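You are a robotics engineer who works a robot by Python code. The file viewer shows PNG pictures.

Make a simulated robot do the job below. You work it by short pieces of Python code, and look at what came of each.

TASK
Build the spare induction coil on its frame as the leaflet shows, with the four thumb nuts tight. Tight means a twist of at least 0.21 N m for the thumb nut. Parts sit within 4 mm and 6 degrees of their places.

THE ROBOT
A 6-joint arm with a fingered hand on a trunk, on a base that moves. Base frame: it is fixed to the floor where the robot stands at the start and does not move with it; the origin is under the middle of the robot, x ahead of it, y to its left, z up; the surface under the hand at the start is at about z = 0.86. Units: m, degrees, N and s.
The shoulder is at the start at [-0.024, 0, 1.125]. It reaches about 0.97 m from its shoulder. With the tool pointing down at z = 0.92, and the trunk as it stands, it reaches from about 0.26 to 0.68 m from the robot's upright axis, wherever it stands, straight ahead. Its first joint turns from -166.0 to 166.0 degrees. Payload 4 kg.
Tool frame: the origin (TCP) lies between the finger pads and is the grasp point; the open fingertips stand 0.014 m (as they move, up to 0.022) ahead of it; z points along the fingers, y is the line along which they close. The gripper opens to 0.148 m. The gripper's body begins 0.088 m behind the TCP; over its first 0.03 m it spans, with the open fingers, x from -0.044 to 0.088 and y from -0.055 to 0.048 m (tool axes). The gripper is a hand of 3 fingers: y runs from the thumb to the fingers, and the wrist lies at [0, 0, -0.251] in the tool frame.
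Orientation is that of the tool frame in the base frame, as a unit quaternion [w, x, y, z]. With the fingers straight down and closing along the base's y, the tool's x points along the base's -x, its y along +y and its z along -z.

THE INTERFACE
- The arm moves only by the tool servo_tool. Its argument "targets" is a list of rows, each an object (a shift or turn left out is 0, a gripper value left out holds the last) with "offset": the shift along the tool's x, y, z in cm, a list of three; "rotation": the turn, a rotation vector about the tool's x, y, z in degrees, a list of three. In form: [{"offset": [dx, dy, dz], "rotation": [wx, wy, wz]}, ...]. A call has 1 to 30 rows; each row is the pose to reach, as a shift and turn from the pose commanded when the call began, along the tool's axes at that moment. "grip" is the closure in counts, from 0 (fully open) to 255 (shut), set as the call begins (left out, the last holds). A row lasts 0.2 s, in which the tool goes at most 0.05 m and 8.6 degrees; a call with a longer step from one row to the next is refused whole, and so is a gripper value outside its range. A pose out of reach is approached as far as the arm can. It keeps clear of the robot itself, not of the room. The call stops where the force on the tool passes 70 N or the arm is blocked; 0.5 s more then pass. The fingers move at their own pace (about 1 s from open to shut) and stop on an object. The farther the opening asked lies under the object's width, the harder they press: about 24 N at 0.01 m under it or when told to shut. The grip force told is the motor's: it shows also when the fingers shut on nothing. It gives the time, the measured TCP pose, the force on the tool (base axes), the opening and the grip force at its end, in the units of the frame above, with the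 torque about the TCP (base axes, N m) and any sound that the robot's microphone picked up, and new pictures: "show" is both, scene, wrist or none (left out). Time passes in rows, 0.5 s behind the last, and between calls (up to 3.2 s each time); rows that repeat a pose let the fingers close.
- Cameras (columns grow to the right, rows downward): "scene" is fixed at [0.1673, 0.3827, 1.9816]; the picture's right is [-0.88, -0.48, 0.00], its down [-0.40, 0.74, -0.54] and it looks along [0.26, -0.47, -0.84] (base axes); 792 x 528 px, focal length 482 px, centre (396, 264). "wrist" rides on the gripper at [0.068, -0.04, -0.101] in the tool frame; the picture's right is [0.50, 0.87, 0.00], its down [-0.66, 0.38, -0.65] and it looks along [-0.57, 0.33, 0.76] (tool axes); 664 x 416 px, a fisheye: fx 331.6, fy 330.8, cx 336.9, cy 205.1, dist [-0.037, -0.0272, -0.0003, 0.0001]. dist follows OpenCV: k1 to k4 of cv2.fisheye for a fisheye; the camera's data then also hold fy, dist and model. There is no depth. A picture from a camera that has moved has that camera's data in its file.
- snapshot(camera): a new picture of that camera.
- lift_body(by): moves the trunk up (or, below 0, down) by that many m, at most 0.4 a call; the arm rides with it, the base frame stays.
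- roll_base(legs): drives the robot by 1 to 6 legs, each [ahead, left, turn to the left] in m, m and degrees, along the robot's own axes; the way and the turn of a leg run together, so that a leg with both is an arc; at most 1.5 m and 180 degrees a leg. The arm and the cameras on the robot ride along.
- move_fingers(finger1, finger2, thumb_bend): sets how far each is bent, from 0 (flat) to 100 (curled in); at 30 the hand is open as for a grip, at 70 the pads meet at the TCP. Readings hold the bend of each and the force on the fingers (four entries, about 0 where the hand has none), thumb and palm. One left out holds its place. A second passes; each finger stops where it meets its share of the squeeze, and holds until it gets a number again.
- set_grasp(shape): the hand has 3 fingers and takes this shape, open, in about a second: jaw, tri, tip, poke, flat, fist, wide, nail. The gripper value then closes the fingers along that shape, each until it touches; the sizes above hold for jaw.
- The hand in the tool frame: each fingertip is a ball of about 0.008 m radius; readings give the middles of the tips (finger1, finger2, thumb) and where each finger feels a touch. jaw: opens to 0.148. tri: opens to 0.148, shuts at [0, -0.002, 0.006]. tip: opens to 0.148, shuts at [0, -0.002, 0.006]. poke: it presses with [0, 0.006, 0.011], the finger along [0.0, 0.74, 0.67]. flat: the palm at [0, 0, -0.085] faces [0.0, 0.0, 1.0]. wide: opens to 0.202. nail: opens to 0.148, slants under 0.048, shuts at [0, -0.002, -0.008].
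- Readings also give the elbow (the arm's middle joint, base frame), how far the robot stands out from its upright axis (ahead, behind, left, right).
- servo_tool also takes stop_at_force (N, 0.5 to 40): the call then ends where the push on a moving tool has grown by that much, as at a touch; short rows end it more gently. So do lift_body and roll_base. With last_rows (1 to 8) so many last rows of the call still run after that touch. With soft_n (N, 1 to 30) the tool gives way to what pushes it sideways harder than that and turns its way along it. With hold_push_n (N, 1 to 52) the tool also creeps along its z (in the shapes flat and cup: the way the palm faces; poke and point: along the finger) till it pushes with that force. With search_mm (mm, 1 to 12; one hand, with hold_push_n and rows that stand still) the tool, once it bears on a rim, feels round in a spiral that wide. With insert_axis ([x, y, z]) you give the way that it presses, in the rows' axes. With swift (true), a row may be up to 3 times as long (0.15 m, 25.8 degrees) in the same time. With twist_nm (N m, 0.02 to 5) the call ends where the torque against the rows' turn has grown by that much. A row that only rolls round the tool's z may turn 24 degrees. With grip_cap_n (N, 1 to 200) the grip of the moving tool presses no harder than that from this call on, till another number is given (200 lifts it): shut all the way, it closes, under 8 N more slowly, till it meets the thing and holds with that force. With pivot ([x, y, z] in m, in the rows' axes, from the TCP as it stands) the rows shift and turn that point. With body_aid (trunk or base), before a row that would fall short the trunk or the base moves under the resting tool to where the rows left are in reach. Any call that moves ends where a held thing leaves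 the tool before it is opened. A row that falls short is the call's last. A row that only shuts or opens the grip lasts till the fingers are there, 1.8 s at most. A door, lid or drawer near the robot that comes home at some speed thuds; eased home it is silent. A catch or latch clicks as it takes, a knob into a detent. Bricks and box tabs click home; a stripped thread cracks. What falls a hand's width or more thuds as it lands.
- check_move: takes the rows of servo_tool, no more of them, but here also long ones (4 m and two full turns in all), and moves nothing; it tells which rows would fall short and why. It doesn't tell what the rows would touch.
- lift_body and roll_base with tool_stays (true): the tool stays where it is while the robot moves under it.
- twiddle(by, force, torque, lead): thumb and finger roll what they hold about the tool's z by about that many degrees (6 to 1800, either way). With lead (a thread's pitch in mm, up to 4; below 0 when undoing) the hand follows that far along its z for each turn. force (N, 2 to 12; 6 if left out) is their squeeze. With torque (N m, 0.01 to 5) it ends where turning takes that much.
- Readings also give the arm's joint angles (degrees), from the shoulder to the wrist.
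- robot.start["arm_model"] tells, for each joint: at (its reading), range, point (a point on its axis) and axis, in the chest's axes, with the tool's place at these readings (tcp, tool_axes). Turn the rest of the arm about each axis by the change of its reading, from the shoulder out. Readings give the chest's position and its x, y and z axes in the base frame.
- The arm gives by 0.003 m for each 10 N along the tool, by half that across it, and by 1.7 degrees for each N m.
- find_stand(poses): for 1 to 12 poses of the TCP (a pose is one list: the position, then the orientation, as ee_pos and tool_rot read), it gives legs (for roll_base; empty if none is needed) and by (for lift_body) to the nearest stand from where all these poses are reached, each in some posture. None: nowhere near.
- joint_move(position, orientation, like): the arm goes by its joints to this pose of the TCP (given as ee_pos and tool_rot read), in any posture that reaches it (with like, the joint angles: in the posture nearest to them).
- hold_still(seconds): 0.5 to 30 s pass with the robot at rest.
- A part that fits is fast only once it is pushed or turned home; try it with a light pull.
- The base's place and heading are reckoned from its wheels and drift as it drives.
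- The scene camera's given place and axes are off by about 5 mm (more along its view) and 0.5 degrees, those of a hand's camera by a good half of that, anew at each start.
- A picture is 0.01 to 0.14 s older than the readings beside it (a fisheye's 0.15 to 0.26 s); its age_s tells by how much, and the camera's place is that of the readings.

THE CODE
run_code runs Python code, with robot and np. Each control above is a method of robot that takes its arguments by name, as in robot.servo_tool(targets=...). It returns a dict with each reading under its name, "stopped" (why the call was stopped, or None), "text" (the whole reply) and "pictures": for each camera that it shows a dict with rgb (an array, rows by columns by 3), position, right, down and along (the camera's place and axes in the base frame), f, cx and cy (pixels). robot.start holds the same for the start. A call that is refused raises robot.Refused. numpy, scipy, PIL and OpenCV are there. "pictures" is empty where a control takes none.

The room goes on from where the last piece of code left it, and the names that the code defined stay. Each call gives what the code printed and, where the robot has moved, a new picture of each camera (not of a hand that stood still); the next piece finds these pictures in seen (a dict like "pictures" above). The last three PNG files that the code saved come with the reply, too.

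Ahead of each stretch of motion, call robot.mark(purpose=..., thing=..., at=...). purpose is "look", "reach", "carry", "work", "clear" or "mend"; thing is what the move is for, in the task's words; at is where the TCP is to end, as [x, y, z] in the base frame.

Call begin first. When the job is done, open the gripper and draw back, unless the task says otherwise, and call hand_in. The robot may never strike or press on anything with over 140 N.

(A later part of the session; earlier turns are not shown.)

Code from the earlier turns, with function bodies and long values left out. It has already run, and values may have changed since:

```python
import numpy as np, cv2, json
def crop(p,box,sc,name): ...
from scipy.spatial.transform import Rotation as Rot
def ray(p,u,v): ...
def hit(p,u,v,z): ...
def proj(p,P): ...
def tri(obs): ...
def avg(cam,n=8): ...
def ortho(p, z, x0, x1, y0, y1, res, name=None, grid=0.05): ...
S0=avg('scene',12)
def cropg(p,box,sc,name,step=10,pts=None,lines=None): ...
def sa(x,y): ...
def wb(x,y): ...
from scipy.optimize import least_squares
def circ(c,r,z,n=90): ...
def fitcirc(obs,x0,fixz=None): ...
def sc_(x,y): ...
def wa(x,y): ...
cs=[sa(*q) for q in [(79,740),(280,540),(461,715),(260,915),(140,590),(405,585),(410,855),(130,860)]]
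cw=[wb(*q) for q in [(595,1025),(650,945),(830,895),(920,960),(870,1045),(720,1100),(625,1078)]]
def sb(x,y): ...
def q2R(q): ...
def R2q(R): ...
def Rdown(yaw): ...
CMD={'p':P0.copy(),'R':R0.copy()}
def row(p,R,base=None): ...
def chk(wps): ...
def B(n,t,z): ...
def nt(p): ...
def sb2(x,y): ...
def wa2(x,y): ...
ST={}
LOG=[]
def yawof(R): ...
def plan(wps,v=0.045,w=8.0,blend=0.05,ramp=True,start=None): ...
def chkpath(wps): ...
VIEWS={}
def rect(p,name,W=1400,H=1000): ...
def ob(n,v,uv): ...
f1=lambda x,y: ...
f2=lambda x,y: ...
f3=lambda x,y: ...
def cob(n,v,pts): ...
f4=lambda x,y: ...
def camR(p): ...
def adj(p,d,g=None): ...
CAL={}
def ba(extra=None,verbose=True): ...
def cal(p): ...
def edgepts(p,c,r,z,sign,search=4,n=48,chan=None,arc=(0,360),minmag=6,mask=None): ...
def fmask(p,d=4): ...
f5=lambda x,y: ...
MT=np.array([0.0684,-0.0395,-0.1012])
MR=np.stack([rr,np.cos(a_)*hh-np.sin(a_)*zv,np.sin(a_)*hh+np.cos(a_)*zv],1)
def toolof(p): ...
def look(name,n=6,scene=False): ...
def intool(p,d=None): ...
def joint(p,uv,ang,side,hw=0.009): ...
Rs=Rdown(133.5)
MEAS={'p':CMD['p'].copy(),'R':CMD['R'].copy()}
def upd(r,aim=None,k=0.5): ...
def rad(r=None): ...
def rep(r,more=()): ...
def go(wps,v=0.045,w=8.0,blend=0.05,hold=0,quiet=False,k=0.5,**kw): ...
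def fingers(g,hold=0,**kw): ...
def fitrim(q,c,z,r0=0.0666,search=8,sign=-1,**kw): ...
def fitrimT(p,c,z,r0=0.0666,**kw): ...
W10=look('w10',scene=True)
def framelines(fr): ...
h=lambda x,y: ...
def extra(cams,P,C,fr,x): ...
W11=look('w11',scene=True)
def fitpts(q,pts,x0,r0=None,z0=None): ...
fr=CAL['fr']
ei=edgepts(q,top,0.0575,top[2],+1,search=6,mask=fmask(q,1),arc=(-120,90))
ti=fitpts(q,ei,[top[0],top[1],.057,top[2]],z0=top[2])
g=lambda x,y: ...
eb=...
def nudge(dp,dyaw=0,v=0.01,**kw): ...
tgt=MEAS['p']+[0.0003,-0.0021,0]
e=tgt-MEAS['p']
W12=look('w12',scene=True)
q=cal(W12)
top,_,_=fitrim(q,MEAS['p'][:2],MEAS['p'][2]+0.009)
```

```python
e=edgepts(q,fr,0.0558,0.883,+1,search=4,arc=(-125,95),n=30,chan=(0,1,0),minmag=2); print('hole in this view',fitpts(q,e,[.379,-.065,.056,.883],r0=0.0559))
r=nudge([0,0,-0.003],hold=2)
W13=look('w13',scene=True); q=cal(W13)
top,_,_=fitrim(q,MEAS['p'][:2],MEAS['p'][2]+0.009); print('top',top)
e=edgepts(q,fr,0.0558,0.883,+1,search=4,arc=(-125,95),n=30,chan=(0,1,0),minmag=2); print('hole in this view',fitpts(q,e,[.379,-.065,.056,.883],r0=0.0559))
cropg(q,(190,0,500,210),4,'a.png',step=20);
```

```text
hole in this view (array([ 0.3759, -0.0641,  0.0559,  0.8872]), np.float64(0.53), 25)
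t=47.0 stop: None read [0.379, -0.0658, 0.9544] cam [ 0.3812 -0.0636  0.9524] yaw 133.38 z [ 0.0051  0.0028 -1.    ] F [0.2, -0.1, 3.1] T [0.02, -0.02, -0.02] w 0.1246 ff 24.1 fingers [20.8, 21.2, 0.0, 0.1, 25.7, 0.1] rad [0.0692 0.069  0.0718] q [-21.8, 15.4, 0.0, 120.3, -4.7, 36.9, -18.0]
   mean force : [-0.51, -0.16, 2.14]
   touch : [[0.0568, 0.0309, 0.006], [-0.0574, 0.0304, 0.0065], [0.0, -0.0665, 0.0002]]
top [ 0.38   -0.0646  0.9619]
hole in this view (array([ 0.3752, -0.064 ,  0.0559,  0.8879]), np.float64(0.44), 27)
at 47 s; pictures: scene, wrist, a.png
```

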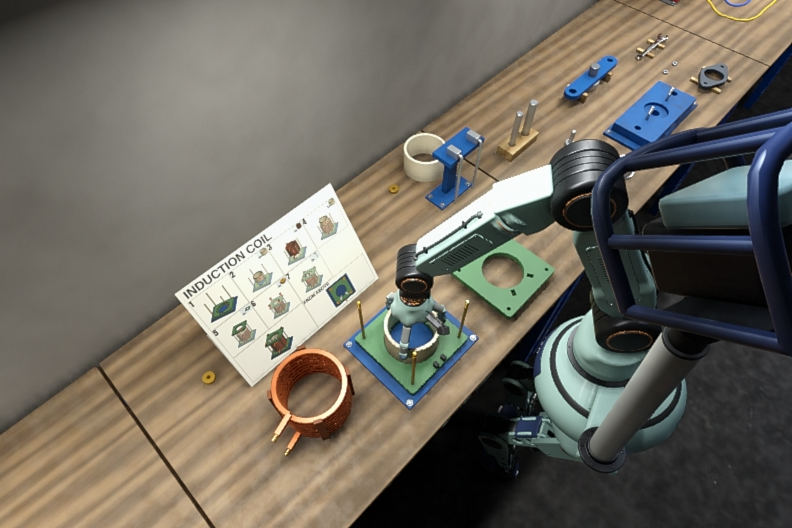

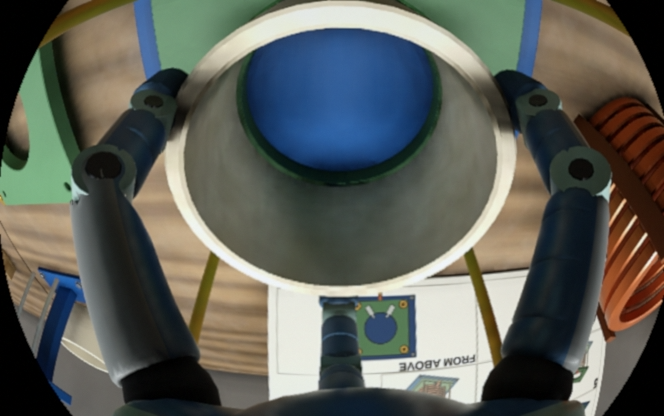

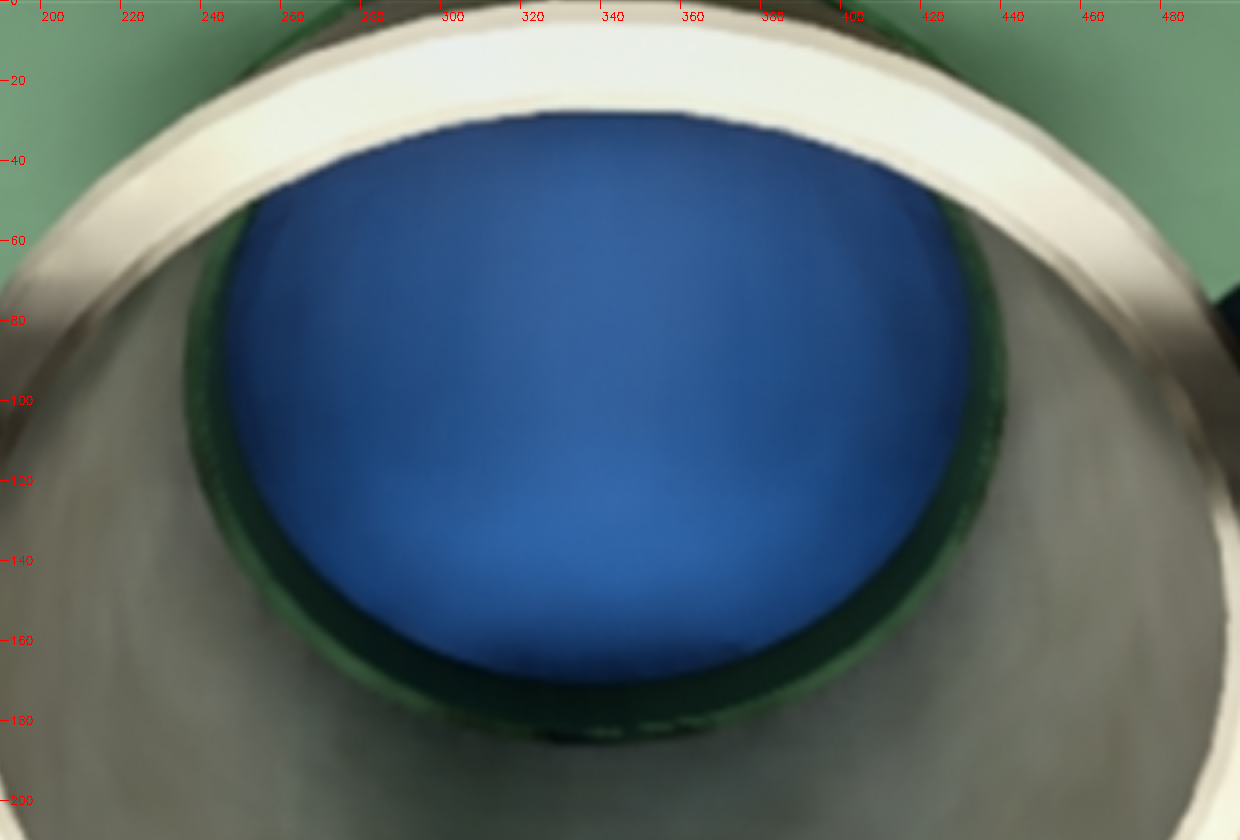

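```python
for L in LOG:
    print(L[0],'read-cam',np.round((L[1]-L[2])*1e3,1), '' if len(L)<4 or L[3] is None else ('read-aim',np.round((L[1]-L[3])*1e3,1),'cam-aim',np.round((L[2]-L[3])*1e3,1)))
robot.mark(purpose='clear',thing='first sleeve',at=[0.379,-0.065,1.11])
r=fingers(0)
# coil measures from the earlier views
cams=CAL['cams']
f6=lambda x,y:(360+x/8,220+y/8)
print('coil',fitcirc([(cams['s'],cs),(cams['w0'],cw),(cams['w2'],[f6(*a) for a in [(185,875),(300,730),(600,612),(900,710),(780,872),(430,1003),(250,962)]])],[.5,.17,.08,1.0]))
cropg(W10,(470,20,664,220),6,'a.png'); cropg(S0,(255,335,365,465),9,'b.png');
```

```text
9.2 read-cam [-1.4 -1.8  1.6] 
11.1 read-cam [-0.3 -0.6  0.9] 
13.2 read-cam [-0.8 -1.2 -1.5] 
14.3 read-cam [ 0.1 -2.4  0.4] 
15.9 read-cam [-0.3 -0.8  0.9] 
17.0 read-cam [-1.9 -0.6  0.3] ('read-aim', array([-0.7,  1. ,  0.5]), 'cam-aim', array([1.2, 1.6, 0.2]))
22.2 read-cam [-0.8 -1.5 -0.9] ('read-aim', array([-1.7, -1.2,  4.9]), 'cam-aim', array([-0.9,  0.3,  5.8]))
30.5 read-cam [-1.  -2.5  0.6] ('read-aim', array([-0.8, -0.5,  6.9]), 'cam-aim', array([0.2, 2. , 6.2]))
33.8 read-cam [-1.5 -0.7  1.3] ('read-aim', array([-1. , -0.2,  1.9]), 'cam-aim', array([0.5, 0.5, 0.6]))
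34.5 read-cam [-0.2  0.9  0.5] ('read-aim', array([-0.7,  0.4,  0.9]), 'cam-aim', array([-0.5, -0.5,  0.4]))
35.6 read-cam [-0.2  0.9  0.6] ('read-aim', array([-0.2,  0.6,  0.5]), 'cam-aim', array([-0. , -0.4, -0.1]))
36.7 read-cam [-1.1 -0.7 -0.2] ('read-aim', array([-2.2,  0.9, -0.5]), 'cam-aim', array([-1.1,  1.6, -0.3]))
38.4 read-cam [-1.1 -0.6 -0.2] ('read-aim', array([-1.5,  0. , -0. ]), 'cam-aim', array([-0.4,  0.6,  0.1]))
42.1 read-cam [-1.   1.1 -0.1] ('read-aim', array([-2. , -0.9,  0.9]), 'cam-aim', array([-1., -2.,  1.]))
43.8 read-cam [-0.1 -1.4  0.7] ('read-aim', array([1. , 1.6, 1.1]), 'cam-aim', array([1.1, 3. , 0.4]))
44.4 read-cam [-0.5 -0.9  0.8] ('read-aim', array([ 1.1, -1.1,  0.7]), 'cam-aim', array([ 1.6, -0.1, -0.1]))
46.4 read-cam [-2.2 -2.2  2. ] ('read-aim', array([-0.3, -0.8, 11.6]), 'cam-aim', array([1.9, 1.5, 9.6]))
47.0 read-cam [-2.2 -2.2  2. ] ('read-aim', array([-2.1, -2.1,  4.6]), 'cam-aim', array([0.1, 0. , 2.6]))
t=48.6 stop: None read [0.379, -0.0658, 0.9545] cam [ 0.3813 -0.0636  0.9525] yaw 133.39 z [ 0.0035  0.0018 -1.    ] F [-0.5, 0.0, -0.1] T [-0.02, 0.0, -0.03] w 0.1479 ff 0.1 fingers [0.0, 0.0, 0.1, 0.0, 0.0, 0.0] rad [0.0819 0.082  0.082 ] q [-21.8, 15.4, 0.0, 120.2, -4.7, 37.1, -18.0]
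   mean force : [-0.11, 0.04, -0.86]
coil (array([0.4979, 0.1728, 0.0816, 0.9926]), np.float64(3.79))
at 49 s; pictures: scene, wrist, a.png, b.png
```

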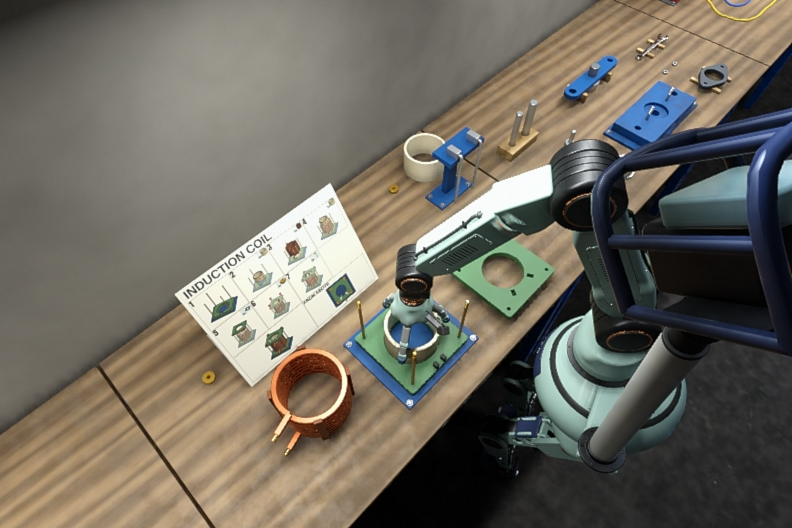

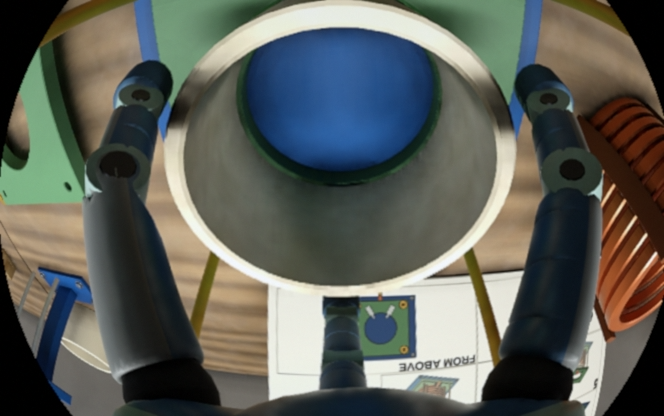

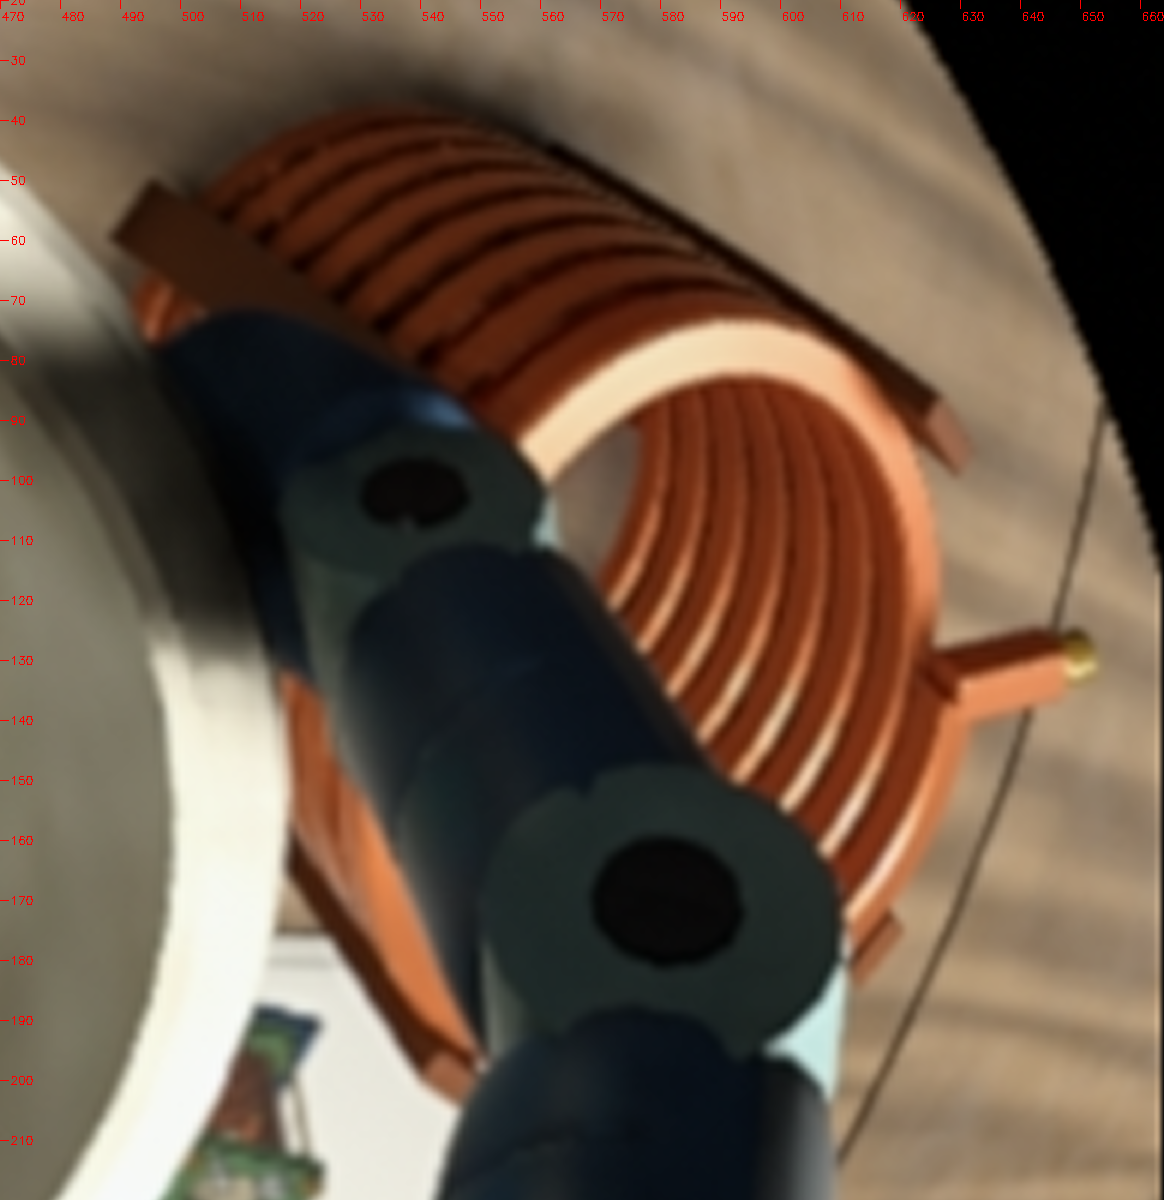

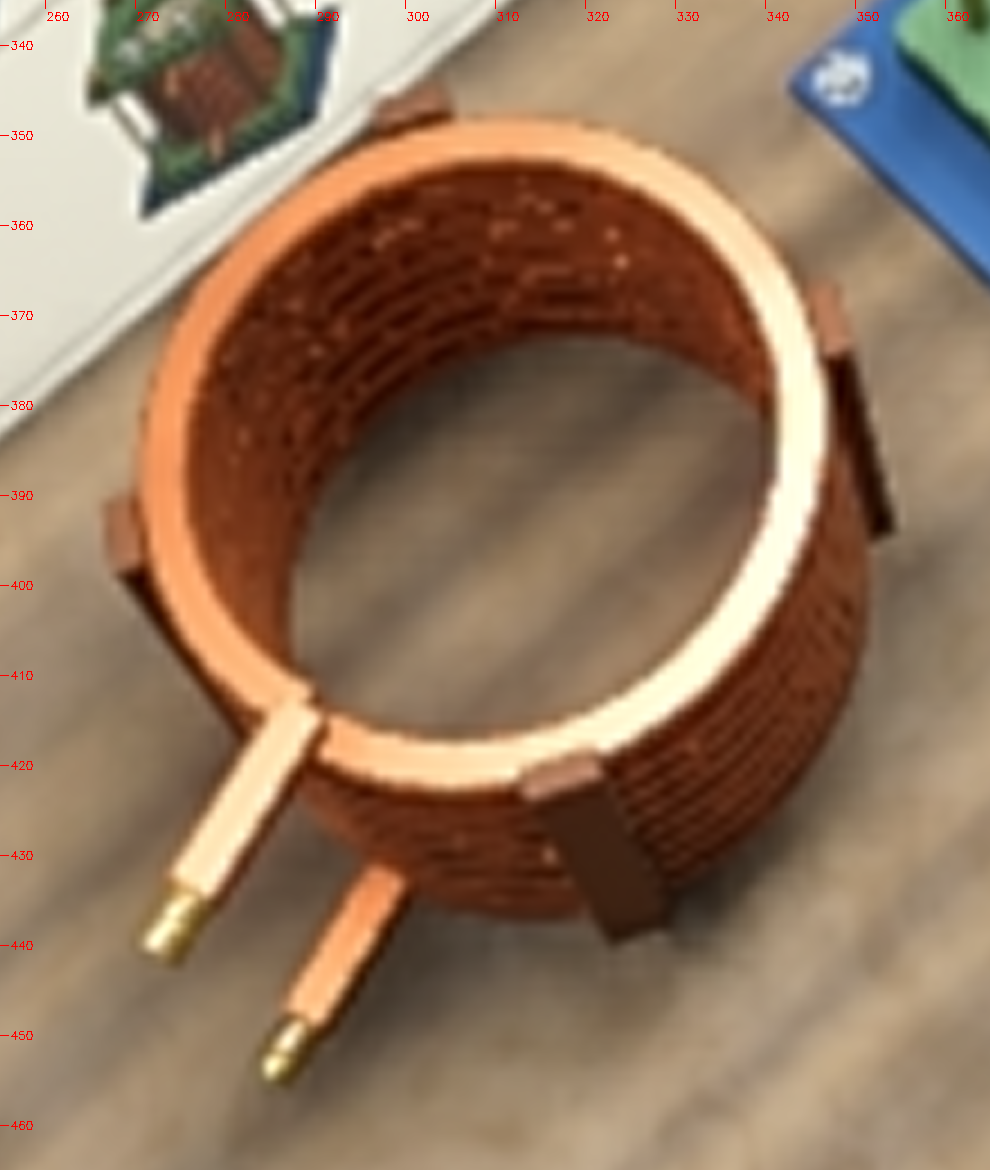

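```python
def upd(r,aim=None,k=0.3):
    if 'ee_pos' in r:
        ST.update({k_:v for k_,v in r.items() if k_ not in('pictures',)})
        p=robot.snapshot(camera='wrist')['pictures']['wrist']; cp,cR=toolof(p); rR=q2R(r['tool_rot'])
        MEAS['cp']=cp; MEAS['p']=(cp+np.array(r['ee_pos']))/2; MEAS['R']=cR@Rot.from_rotvec(0.5*Rot.from_matrix(cR.T@rR).as_rotvec()).as_matrix()
        if aim is None or r.get('stopped'): CMD['p'],CMD['R']=MEAS['p'].copy(),MEAS['R'].copy()
        else:
            CMD['p']=aim[0]+k*(MEAS['p']-aim[0]); CMD['R']=aim[1]@Rot.from_rotvec(k*Rot.from_matrix(aim[1].T@MEAS['R']).as_rotvec()).as_matrix()
        LOG.append((r['time'],np.array(r['ee_pos']),cp.copy(),None if aim is None else aim[0],rR,cR))
    return r
def look(name,n=6,scene=False):
    p=avg('wrist',n); cp,cR=toolof(p)
    # put the camera on the mean of both pose readings
    tp,tR=MEAS['p'].copy(),MEAS['R'].copy(); p['position']=tp+tR@MT; p['right'],p['down'],p['along']=(tR@MR).T
    p['tp'],p['tR']=tp,tR; p['tips']=np.array(ST['fingertips']); VIEWS[name]=p
    if scene: VIEWS[name+'_s']=avg('scene',n)
    return p
upd(ST); CMD['p'][2]-=0.0003
W14=look('w14'); rect(cal(W14),'c.png')
robot.mark(purpose='reach',thing='coil',at=[0.498,0.173,0.96])
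p=CMD['p'].copy()
wps=[([p[0],p[1],1.125],Rs),([0.45,0.09,1.125],Rdown(175)),([0.498,0.173,1.075],Rdown(190))]
print(chkpath(wps))
r=go(wps[:1],v=0.045,quiet=True,k=0)
r=go(wps[1:],grip=150,k=0.3)
W15=look('w15',scene=True)
cropg(cal(W15),(0,0,664,416),2,'a.png',step=50,lines=[circ([0.498,0.173],0.0816,0.9926)]);
```

```text
every row is in reach
t=52.3 stop: None read [0.4948, 0.1701, 1.0724] cam [0.4951 0.1704 1.0722] yaw 190.10 z [-5.2e-03  2.0e-04 -1.0e+00] F [-0.5, 0.4, 0.0] T [-0.02, -0.04, -0.03] w 0.0593 ff 0.2 fingers [0.1, 0.0, 0.0, 0.0, 0.0, 0.0] rad [0.0358 0.0366 0.0381] q [-38.9, 39.5, 0.0, 57.0, -4.7, 77.8, -60.4]
at 52 s; pictures: scene, wrist, c.png, a.png
```

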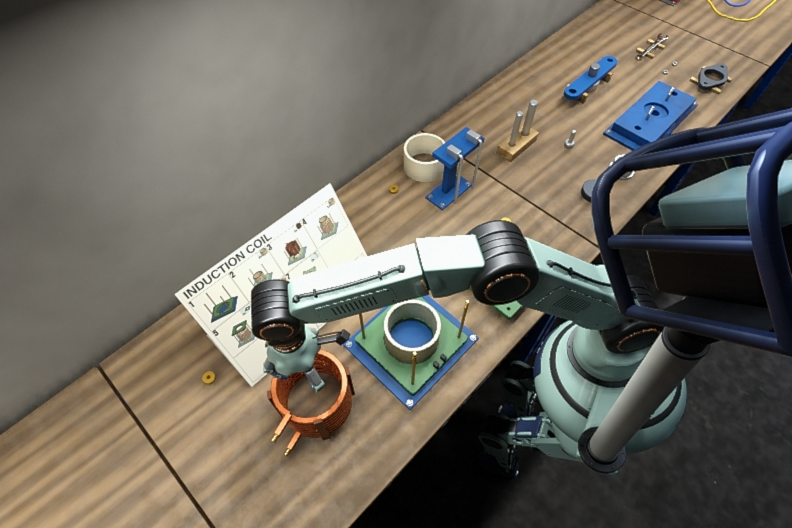

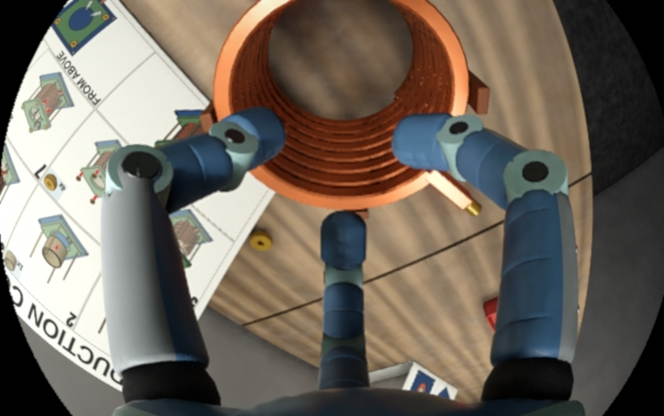

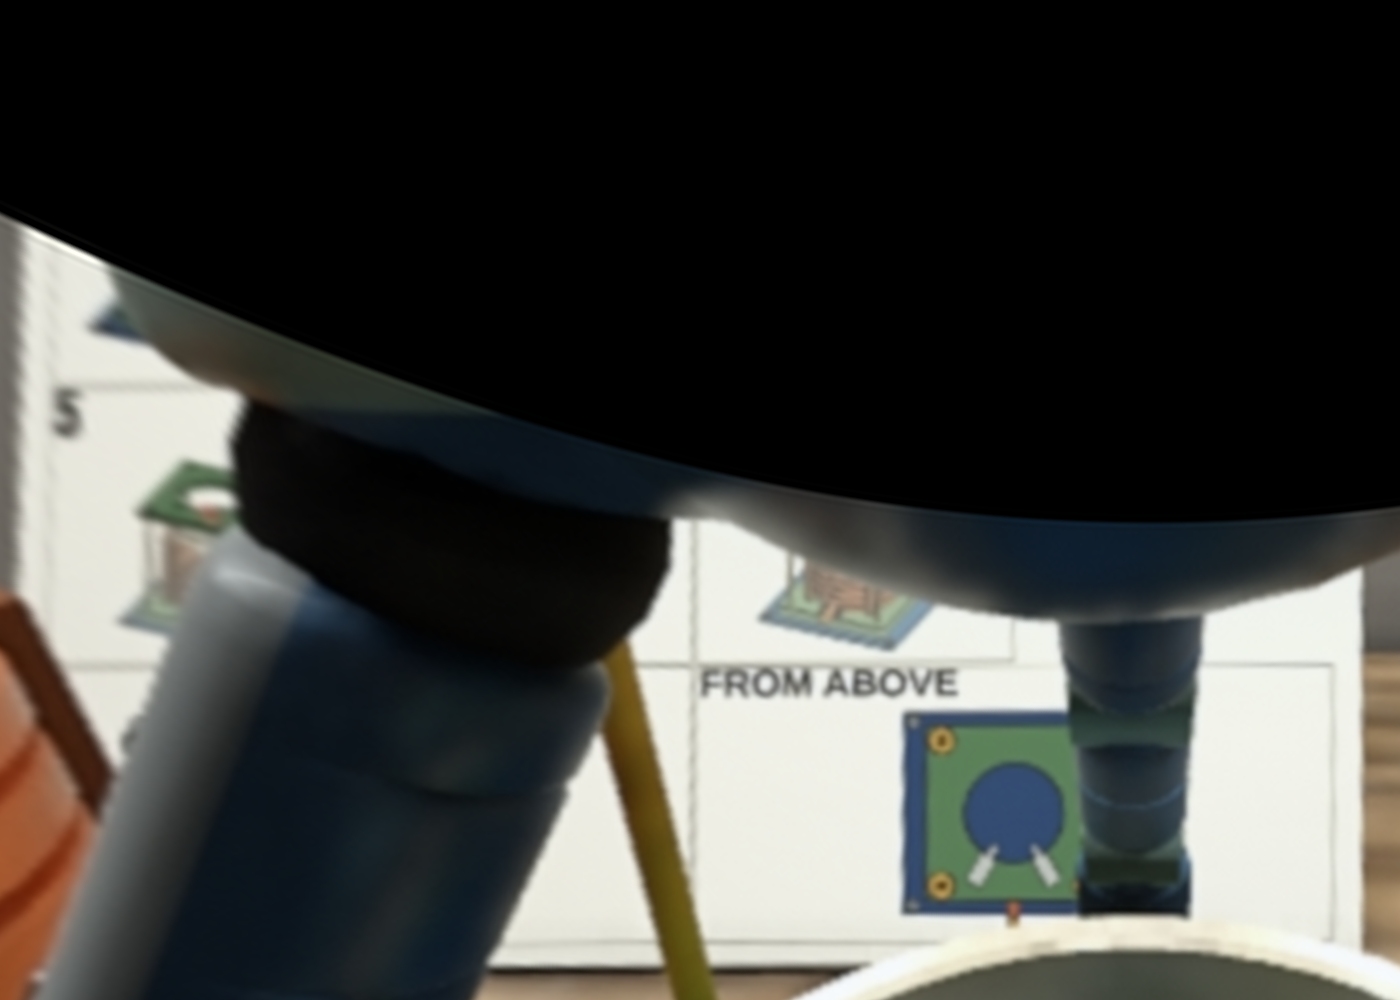

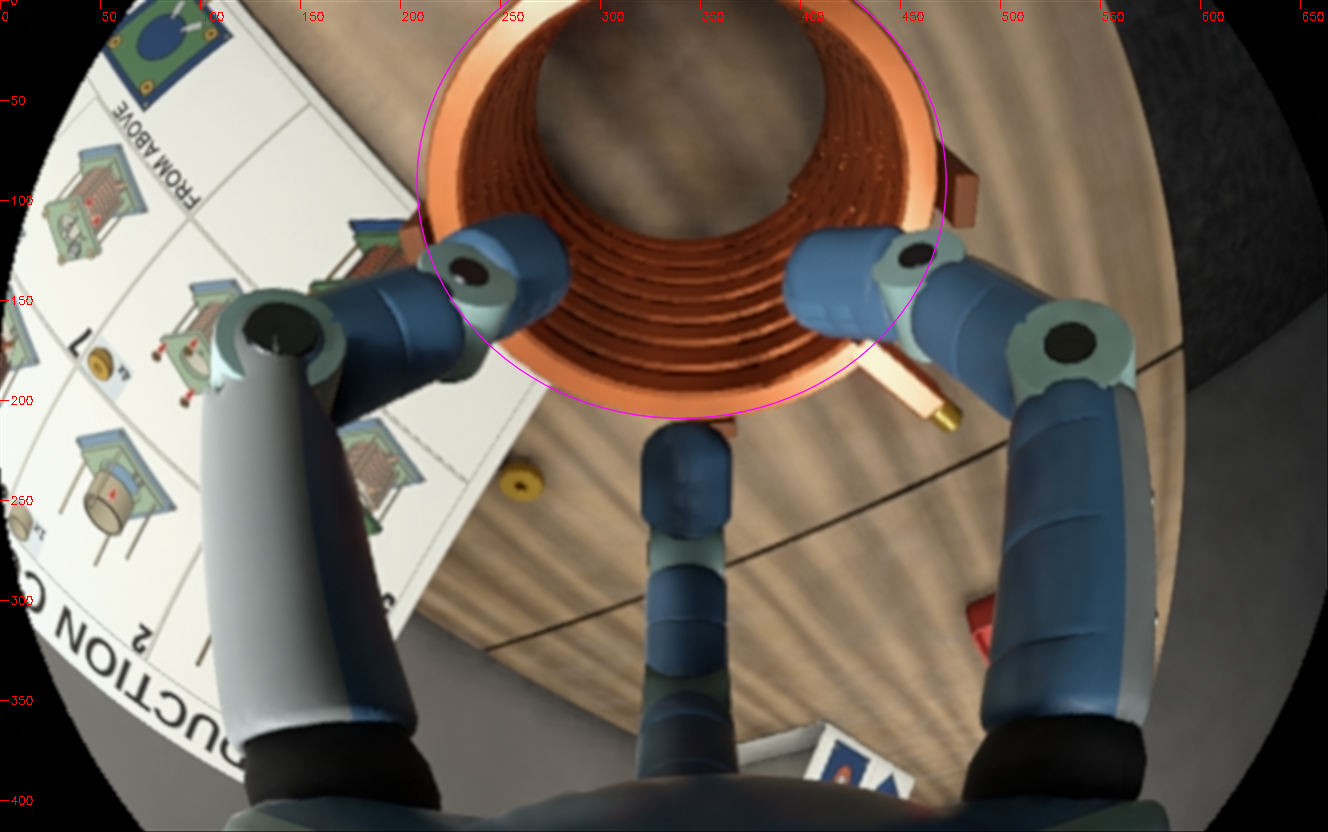

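```python
cams=CAL['cams']; q15=cal(W15)
sb9=lambda x,y:(255+x/9,335+y/9); w10a=lambda x,y:(470+x/6,20+y/6)
ob('nutD','s',(208.6,377.2)); ob('nutD','w15',(260.5,243))
print('nutD',tri([(cams['s'],208.6,377.2),(q15,260.5,243)]))
tipU,e=tri([(cams['s'],*sb9(158,950)),(q15,477.5,211),(cams['w10'],*w10a(1090,657)),(cams['w0'],*wb(943,1064))]); print('upper lead tip',tipU,e)
def helixfit():
    data=[(cams['s'],[sb9(*a) for a in [(137,470),(200,262),(350,150),(520,116),(700,175),(830,410),(760,635),(620,750),(450,791),(190,650)]],[sb9(*a) for a in [(188,450),(245,285),(380,190),(520,160),(670,205),(778,415),(715,605),(590,710),(450,741),(230,630)]]),
          (q15,[f5(*a) for a in [(426,180),(455,70),(505,10),(850,10),(905,70),(939,180),(690,418),(590,402),(790,402)]],[f5(*a) for a in [(457,185),(490,80),(560,15),(800,10),(865,70),(905,180),(690,392),(600,378),(780,378)]]),
          (cams['w10'],[w10a(*a) for a in [(517,442),(620,360),(740,320),(860,370),(935,540)]],[w10a(*a) for a in [(548,482),(640,405),(745,374),(850,430),(905,560)]])]
    def f(x):
        o=[]
        for p,O,I in data:
            for L,r_ in((O,x[2]),(I,x[3])):
                for uv in L:
                    z=x[4]
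                    for _ in range(4):
                        h=hit(p,*uv,z); a=(np.pi/2-np.arctan2(h[1]-x[1],h[0]-x[0]))%(2*np.pi); z=x[4]-x[5]*a/(2*np.pi)
                    o.append(np.hypot(*(h[:2]-x[:2]))-r_)
        return o
    o=least_squares(f,[.498,.173,.082,.07,1.0,0.016],loss='soft_l1',f_scale=0.0005); return o.x,np.round(o.fun*1e3,1)
hx,e=helixfit(); print(np.round(hx,4),e)
eb=[f5(*a) for a in [(536,100),(560,185),(620,230),(690,239),(760,218),(825,100),(805,30),(560,25)]]
print('bottom',fitpts(q15,eb,[.498,.173,.07,.87],r0=hx[3]))
print('lead heading',np.degrees(np.arctan2(tipU[1]-hx[1],tipU[0]-hx[0])),np.hypot(*(tipU[:2]-hx[:2])))
for z in (0.866,0.87,0.875): h_=hit(cams['s'],*sb9(273,1073),z); print('lower tip',np.round(h_,4),np.degrees(np.arctan2(h_[1]-hx[1],h_[0]-hx[0])),np.hypot(*(h_[:2]-hx[:2])))
```

```text
nutD (array([0.75317761, 0.25180415, 0.87673805]), [array([-0. , -0.1]), array([ 0.2, -0.1])])
upper lead tip [0.49122763 0.30396435 0.9985504 ] [array([0.3, 0.1]), array([-1. ,  0.8]), array([-0.4, -0.5]), array([0.3, 0.2])]
[0.4977 0.173  0.0797 0.0687 0.9973 0.0124] [-0.   3.2  1.2  0.2 -0.1  1.1  1.6  0.7  0.4 -0.  -0.6  1.4 -0.8 -0.2
  0.8 -0.1 -0.3  0.3  0.3  1.6 -0.9  0.1  0.3 -1.3 -0.3  1.6 -0.4 -0.3
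  0.9 -0.1  0.4  0.4  1.   0.1  1.  -1.5 -1.   0.2 -1.1 -1.9 -0.9 -0.4
 -0.7 -0.5 -0.4  0.1 -0.7 -0.7]
bottom (array([0.4974, 0.1729, 0.0687, 0.8729]), np.float64(0.51), 8)
lead heading 92.83144213372272 0.1310974228445096
lower tip [0.4935 0.3039 0.866 ] 91.84372579618294 0.13093330087724078
lower tip [0.4923 0.3042 0.87  ] 92.35157521453121 0.13123880393188087
lower tip [0.4909 0.3045 0.875 ] 92.98300704024204 0.13163510552401328
at 52 s; pictures: none, as the robot has not moved
```

```python
Rc=Rdown(190); COIL=np.array([0.4976,0.173])
CMD['p']=MEAS['p'].copy()
robot.mark(purpose='reach',thing='coil',at=[0.4976,0.173,0.959])
r=go([([COIL[0],COIL[1],1.02],Rc),([COIL[0],COIL[1],0.959],Rc)],v=0.025,blend=0.02,grip=170)
if max(r['finger forces'])<2 and not r['stopped']: r=fingers(88); print(r['fingertips'])
```

```text
t=53.9 stop: None read [0.4991, 0.174, 0.9593] cam [0.4996 0.1739 0.9592] yaw 189.97 z [-0.0029  0.003  -1.    ] F [-1.0, -1.2, 0.1] T [0.03, 0.0, 0.03] w 0.0498 ff 0.0 fingers [0.0, 0.1, 0.1, 0.1, 0.0, 0.0] rad [0.0324 0.0323 0.0337] q [-38.2, 45.4, 0.0, 64.8, -5.0, 63.8, -59.8]
t=59.3 stop: None read [0.4985, 0.1734, 0.9598] cam [0.4984 0.1735 0.9599] yaw 189.66 z [ 0.0022 -0.0016 -1.    ] F [-3.2, -2.2, 1.8] T [-0.08, -0.13, -0.2] w 0.0798 ff 0.0 fingers [49.6, 58.0, 0.0, 0.0, 60.5, 0.1] rad [0.0476 0.0441 0.0501] q [-38.3, 45.3, 0.0, 65.2, -5.4, 63.6, -59.2]
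   mean force : [-3.16, -2.82, 0.18]
   touch : [[0.0582, 0.0347, -0.0257], [-0.0581, 0.0347, -0.037], [0.0, -0.069, -0.0313]]
[[0.0416, 0.0231, 0.008], [-0.038, 0.0224, 0.0082], [-0.0004, -0.0501, 0.0078]]
at 60 s; pictures: scene, wrist
```

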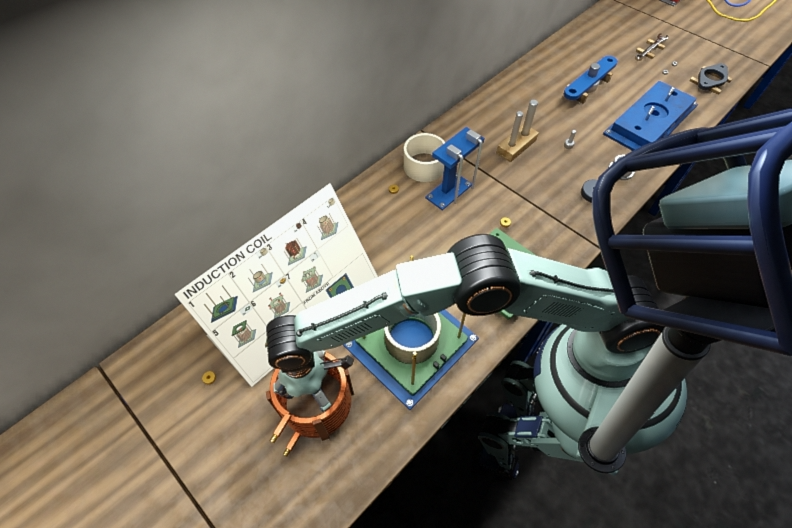

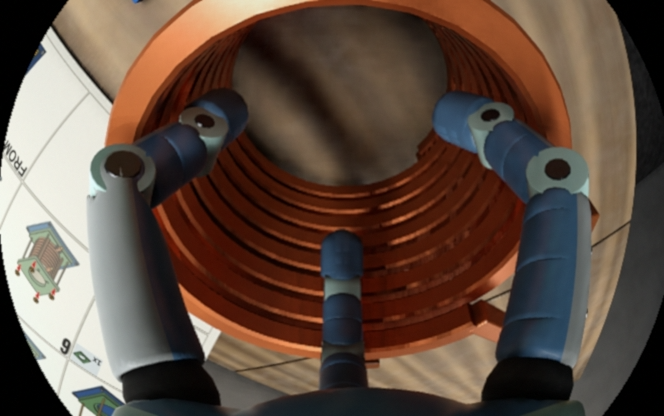

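```python
W16=look('w16')
robot.mark(purpose='carry',thing='coil',at=[0.379,-0.065,0.985])
r=nudge([0,0,0.014],v=0.005,hold=2); print(r['fingertips'])
W17=look('w17')
def flow(a,b,pts,win=14):
    ga=cv2.cvtColor(a['rgb'],cv2.COLOR_RGB2GRAY); gb=cv2.cvtColor(b['rgb'],cv2.COLOR_RGB2GRAY)
    p1,st,_=cv2.calcOpticalFlowPyrLK(ga,gb,np.float32(pts).reshape(-1,1,2),None,winSize=(2*win+1,2*win+1),maxLevel=2); return np.round(p1.reshape(-1,2)-pts,2)
PT=[(478,308),(420,152),(290,345),(340,8),(125,100),(555,100)]
print(flow(W16,W17,PT).tolist())
```

```text
t=66.9 stop: None read [0.4993, 0.1742, 0.9709] cam [0.4991 0.175  0.971 ] yaw 190.01 z [ 0.0056 -0.0049 -1.    ] F [-2.5, 0.5, -8.8] T [-0.35, -0.22, -0.06] w 0.0873 ff 0.2 fingers [32.8, 34.9, 0.1, 0.0, 35.9, 0.1] rad [0.0484 0.0484 0.0542] q [-38.6, 44.7, 0.0, 64.4, -5.7, 65.0, -59.1]
   mean force : [-1.81, -0.32, -9.84]
   touch : [[0.0566, 0.0371, -0.0156], [-0.059, 0.0381, -0.0258], [-0.0003, -0.0675, -0.0198]]
[[0.0398, 0.0276, 0.0066], [-0.0404, 0.0267, 0.0075], [-0.0001, -0.0542, 0.0062]]
[[-6.87, -21.31], [-1.92, 2.69], [29.71, -16.24], [12.25, -0.22], [15.83, 0.74], [-22.91, -17.57]]
at 71 s; pictures: scene, wrist
```

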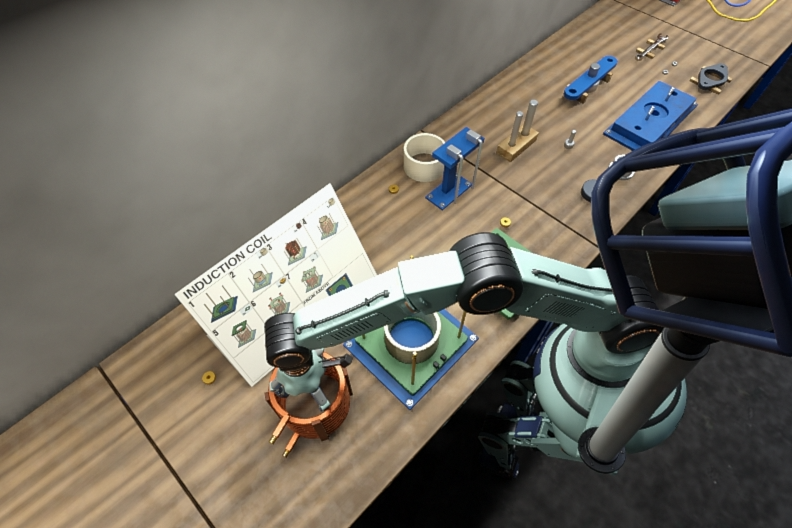

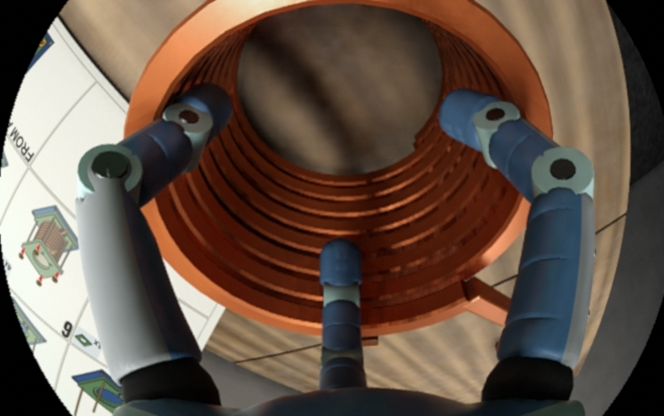

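```python
robot.mark(purpose='mend',thing='coil',at=[0.4976,0.173,0.984])
r=fingers(165)
if max(r['finger forces'])<2:
    Rc=Rdown(182.4)
    r=go([([COIL[0],COIL[1],1.03],Rc)],v=0.03,quiet=True)
    aim=(CMD['p'].copy(),CMD['R'].copy()); r=upd(robot.set_grasp(shape='wide'),aim,0.3); rep(r); print(r['fingertips'])
    W18=look('w18',scene=True)
    def helix(c,r_,z0,hd,pitch=0.0124):
        a=np.linspace(0.08,2*np.pi-0.08,90); return np.stack([c[0]+r_*np.cos(np.radians(hd)-a),c[1]+r_*np.sin(np.radians(hd)-a),z0-pitch*a/2/np.pi],-1)
    def coillines(c,z0,hd):
        L=[helix(c,0.080,z0,hd),helix(c,0.0687,z0,hd),circ(c,0.0687,z0-0.1245)]
        for d,ro in ((0,0.131),(45,0.089),(135,0.089),(225,0.089),(315,0.089)):
            e=np.array([np.cos(np.radians(hd+d)),np.sin(np.radians(hd+d)),0]); L.append(np.array([np.r_[c[:2],z0+0.002]+e*k for k in np.linspace(0.07,ro,5)]))
        return L
    cropg(cal(W18),(0,0,664,416),2,'a.png',step=50,lines=coillines(COIL,0.9973,92.4));
```

```text
t=72.1 stop: None read [0.4976, 0.1755, 0.973] cam [0.4983 0.1755 0.9731] yaw 190.00 z [-0.0029  0.0014 -1.    ] F [-0.7, 0.7, 0.1] T [0.03, 0.02, 0.0] w 0.0615 ff 0.0 fingers [0.0, 0.0, 0.1, 0.0, 0.0, 0.0] rad [0.0362 0.0377 0.04  ] q [-38.4, 44.5, 0.0, 64.2, -5.0, 65.4, -59.8]
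   mean force : [-0.19, 0.55, 0.17]
t=74.2 stop: None read [0.4977, 0.1729, 1.031] cam [0.4978 0.1732 1.0312] yaw 182.49 z [-7.0e-04  4.9e-03 -1.0e+00] F [0.5, -0.1, -0.2] T [-0.02, -0.02, -0.02] w 0.1717 ff 0.0 fingers [0.0, 0.0, 0.0, 0.1, 0.0, 0.0] rad [0.1087 0.1099 0.1049] q [-38.7, 41.1, 0.0, 60.9, -4.8, 71.9, -52.5]
[[0.0936, 0.0552, -0.0104], [-0.0951, 0.055, -0.0108], [-0.0001, -0.1049, -0.0089]]
at 74 s; pictures: scene, wrist, a.png
```

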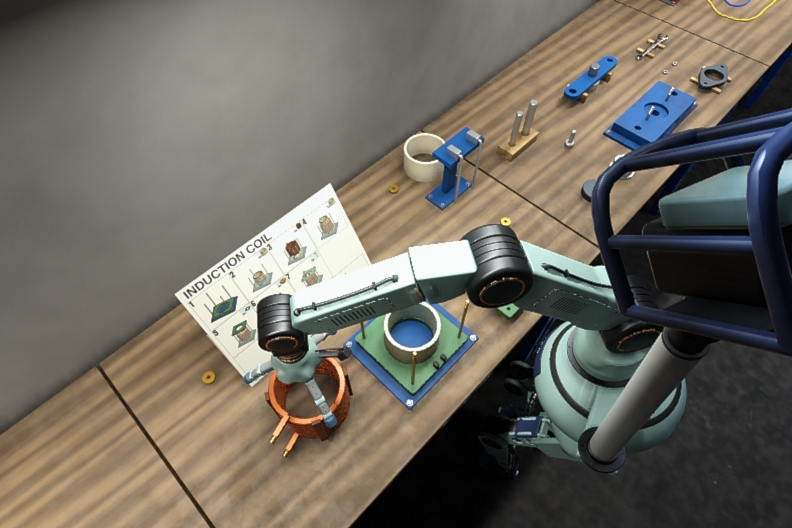

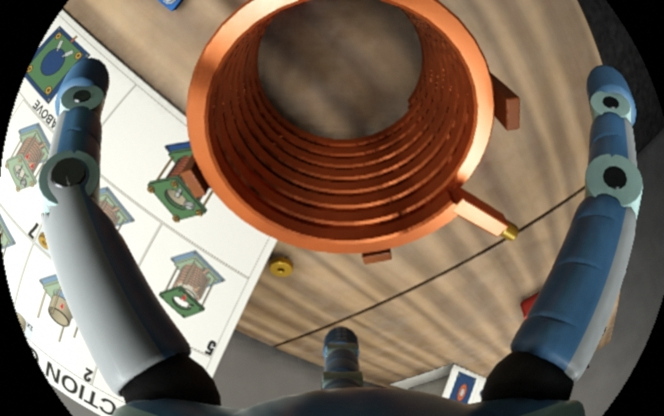

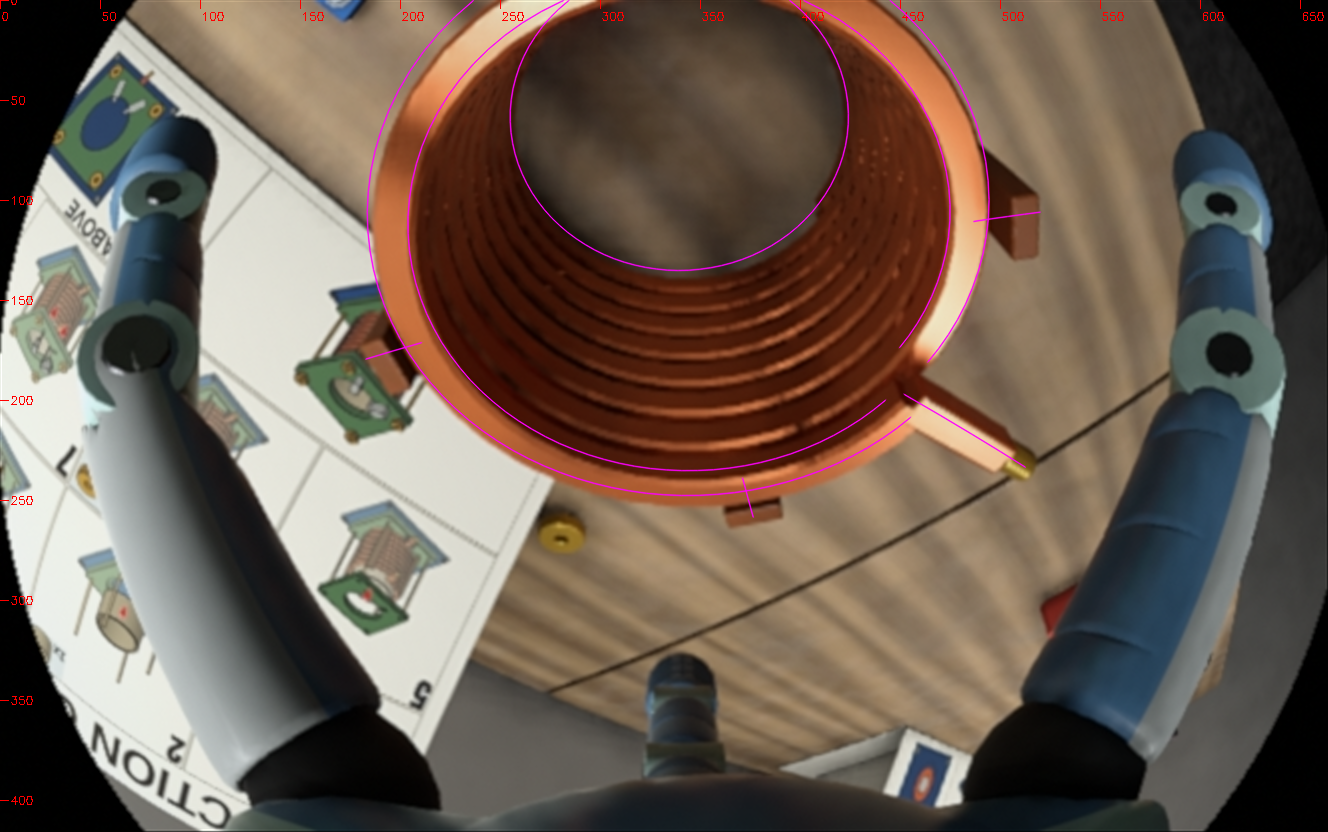

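```python
def fitcoil(q,O,I,c,z0,hd,free_z=False,pitch=0.0124):
    def f(x):
        o=[]
        for L,r_ in((O,0.0797),(I,0.0687)):
            for uv in L:
                z=x[2]
                for _ in range(4):
                    h=hit(q,*uv,z); a=(np.radians(hd)-np.arctan2(h[1]-x[1],h[0]-x[0]))%(2*np.pi); z=x[2]-pitch*a/(2*np.pi)
                o.append(np.hypot(*(h[:2]-x[:2]))-r_)
        if not free_z: o.append((x[2]-z0)*3)
        return o
    o=least_squares(f,[c[0],c[1],z0],loss='soft_l1',f_scale=0.0005); return np.round(o.x,4),np.round(o.fun*1e3,1)
q=cal(W18)
O=[f5(*a) for a in [(376,230),(410,85),(490,5),(900,10),(960,100),(987,220),(950,325),(700,505),(560,482),(450,410),(840,478)]]
I=[f5(*a) for a in [(411,230),(450,105),(530,30),(830,15),(915,105),(955,220),(925,325),(700,480),(570,458),(470,395),(830,452)]]
x,e=fitcoil(q,O,I,COIL,0.9973,92.4,True); print(x,e)
for nm,uv in dict(barR=f5(1026,226),barM=f5(753,518),barL=f5(378,362),leadend=f5(1006,459),leadroot=f5(915,405)).items():
    h=hit(q,*uv,x[2]+0.003); print(nm,np.round(np.hypot(*(h[:2]-x[:2])),4),np.round(np.degrees(np.arctan2(h[1]-x[1],h[0]-x[0])),1))
```

```text
[0.4996 0.1752 0.9993] [-1.8  0.2 -0.6  1.7 -0.8 -1.1 -3.7 -0.   0.2 -0.4  2.1 -0.4  0.4  0.3
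  2.  -0.4  0.6 -0.1 -0.6 -0.   1.4  1. ]
barR 0.0834 138.2
barM 0.083 47.6
barL 0.0835 -44.3
leadend 0.1152 93.5
leadroot 0.0712 94.2
at 74 s; pictures: none, as the robot has not moved
```

```python
COIL=np.array([0.4996,0.1752]); Rc=Rdown(182.9)
r=go([([COIL[0],COIL[1],0.984],Rc)],v=0.018)
if max(r['finger forces'])<2 and not r['stopped']: r=fingers(255); print(r['fingertips'])
W19=look('w19')
```

```text
t=75.7 stop: None read [0.4995, 0.1763, 0.9835] cam [0.499  0.1761 0.9837] yaw 183.02 z [-0.0026 -0.0071 -1.    ] F [-0.1, 0.0, -0.2] T [-0.03, 0.01, -0.06] w 0.202 ff 0.0 fingers [0.0, 0.0, 0.0, 0.0, 0.0, 0.0] rad [0.1106 0.1097 0.1088] q [-38.6, 44.5, 0.0, 62.4, -5.3, 67.6, -52.5]
t=77.8 stop: None read [0.499, 0.1753, 0.9836] cam [0.4987 0.1759 0.9839] yaw 182.95 z [-0.0023 -0.0077 -1.    ] F [-0.3, 0.6, 2.7] T [-0.14, -0.03, -0.02] w 0.1596 ff 24.2 fingers [7.2, 8.2, 0.0, 0.0, 7.3, 0.0] rad [0.0847 0.0877 0.0883] q [-38.7, 44.5, 0.0, 62.4, -5.3, 67.6, -52.4]
   mean force : [0.14, 0.29, 0.02]
   touch : [[0.0671, 0.0387, -0.0015], [-0.0695, 0.0403, -0.0123], [0.0004, -0.0815, -0.0069]]
[[0.073, 0.0429, 0.0053], [-0.0758, 0.0441, 0.0017], [-0.0001, -0.0883, 0.0018]]
at 78 s; pictures: scene, wrist
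```

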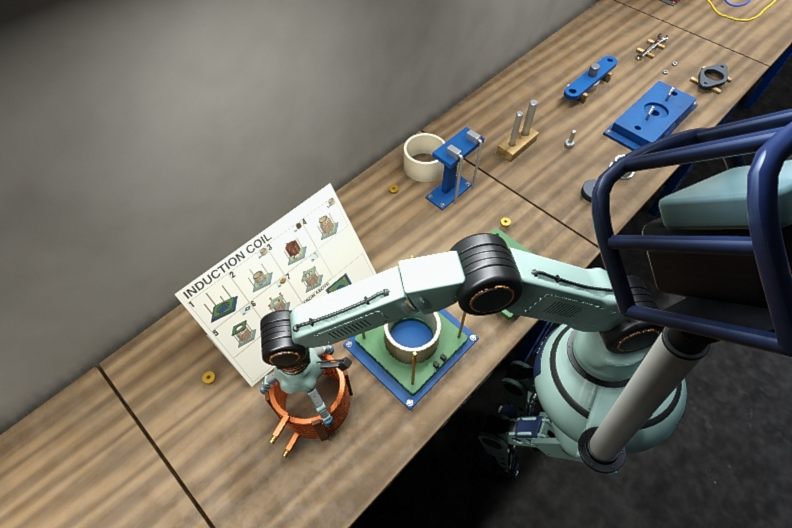

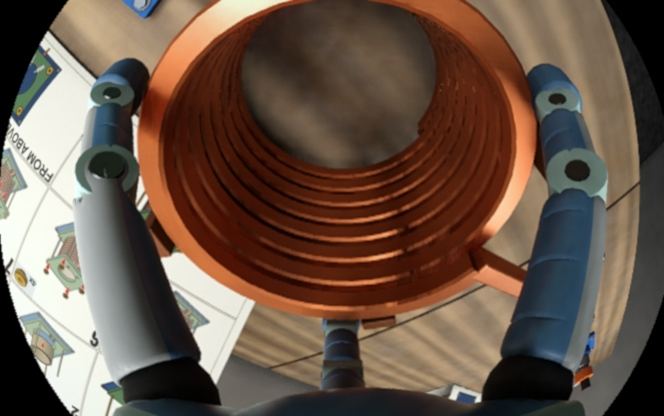

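```python
aim=(CMD['p'].copy(),CMD['R'].copy()); r=upd(robot.hold_still(seconds=0.5),aim,0); rep(r); print(r['fingertips'])
```

```text
t=78.3 stop: None read [0.499, 0.1751, 0.984] cam [0.4986 0.1759 0.9844] yaw 182.68 z [-0.0061 -0.0136 -0.9999] F [0.9, 1.5, 2.5] T [-0.29, 0.14, -0.1] w 0.153 ff 24.0 fingers [24.5, 27.4, 0.0, 0.0, 25.0, 0.1] rad [0.0826 0.0848 0.0869] q [-38.7, 44.8, 0.0, 61.8, -5.6, 68.3, -52.1]
   mean force : [0.46, 0.74, 2.61]
   touch : [[0.0674, 0.0394, -0.0014], [-0.0699, 0.0399, -0.0123], [-0.0008, -0.081, -0.0049]]
[[0.0721, 0.0403, 0.0051], [-0.0734, 0.0424, 0.0033], [-0.0003, -0.0869, 0.0025]]
at 78 s; pictures: scene, wrist
```

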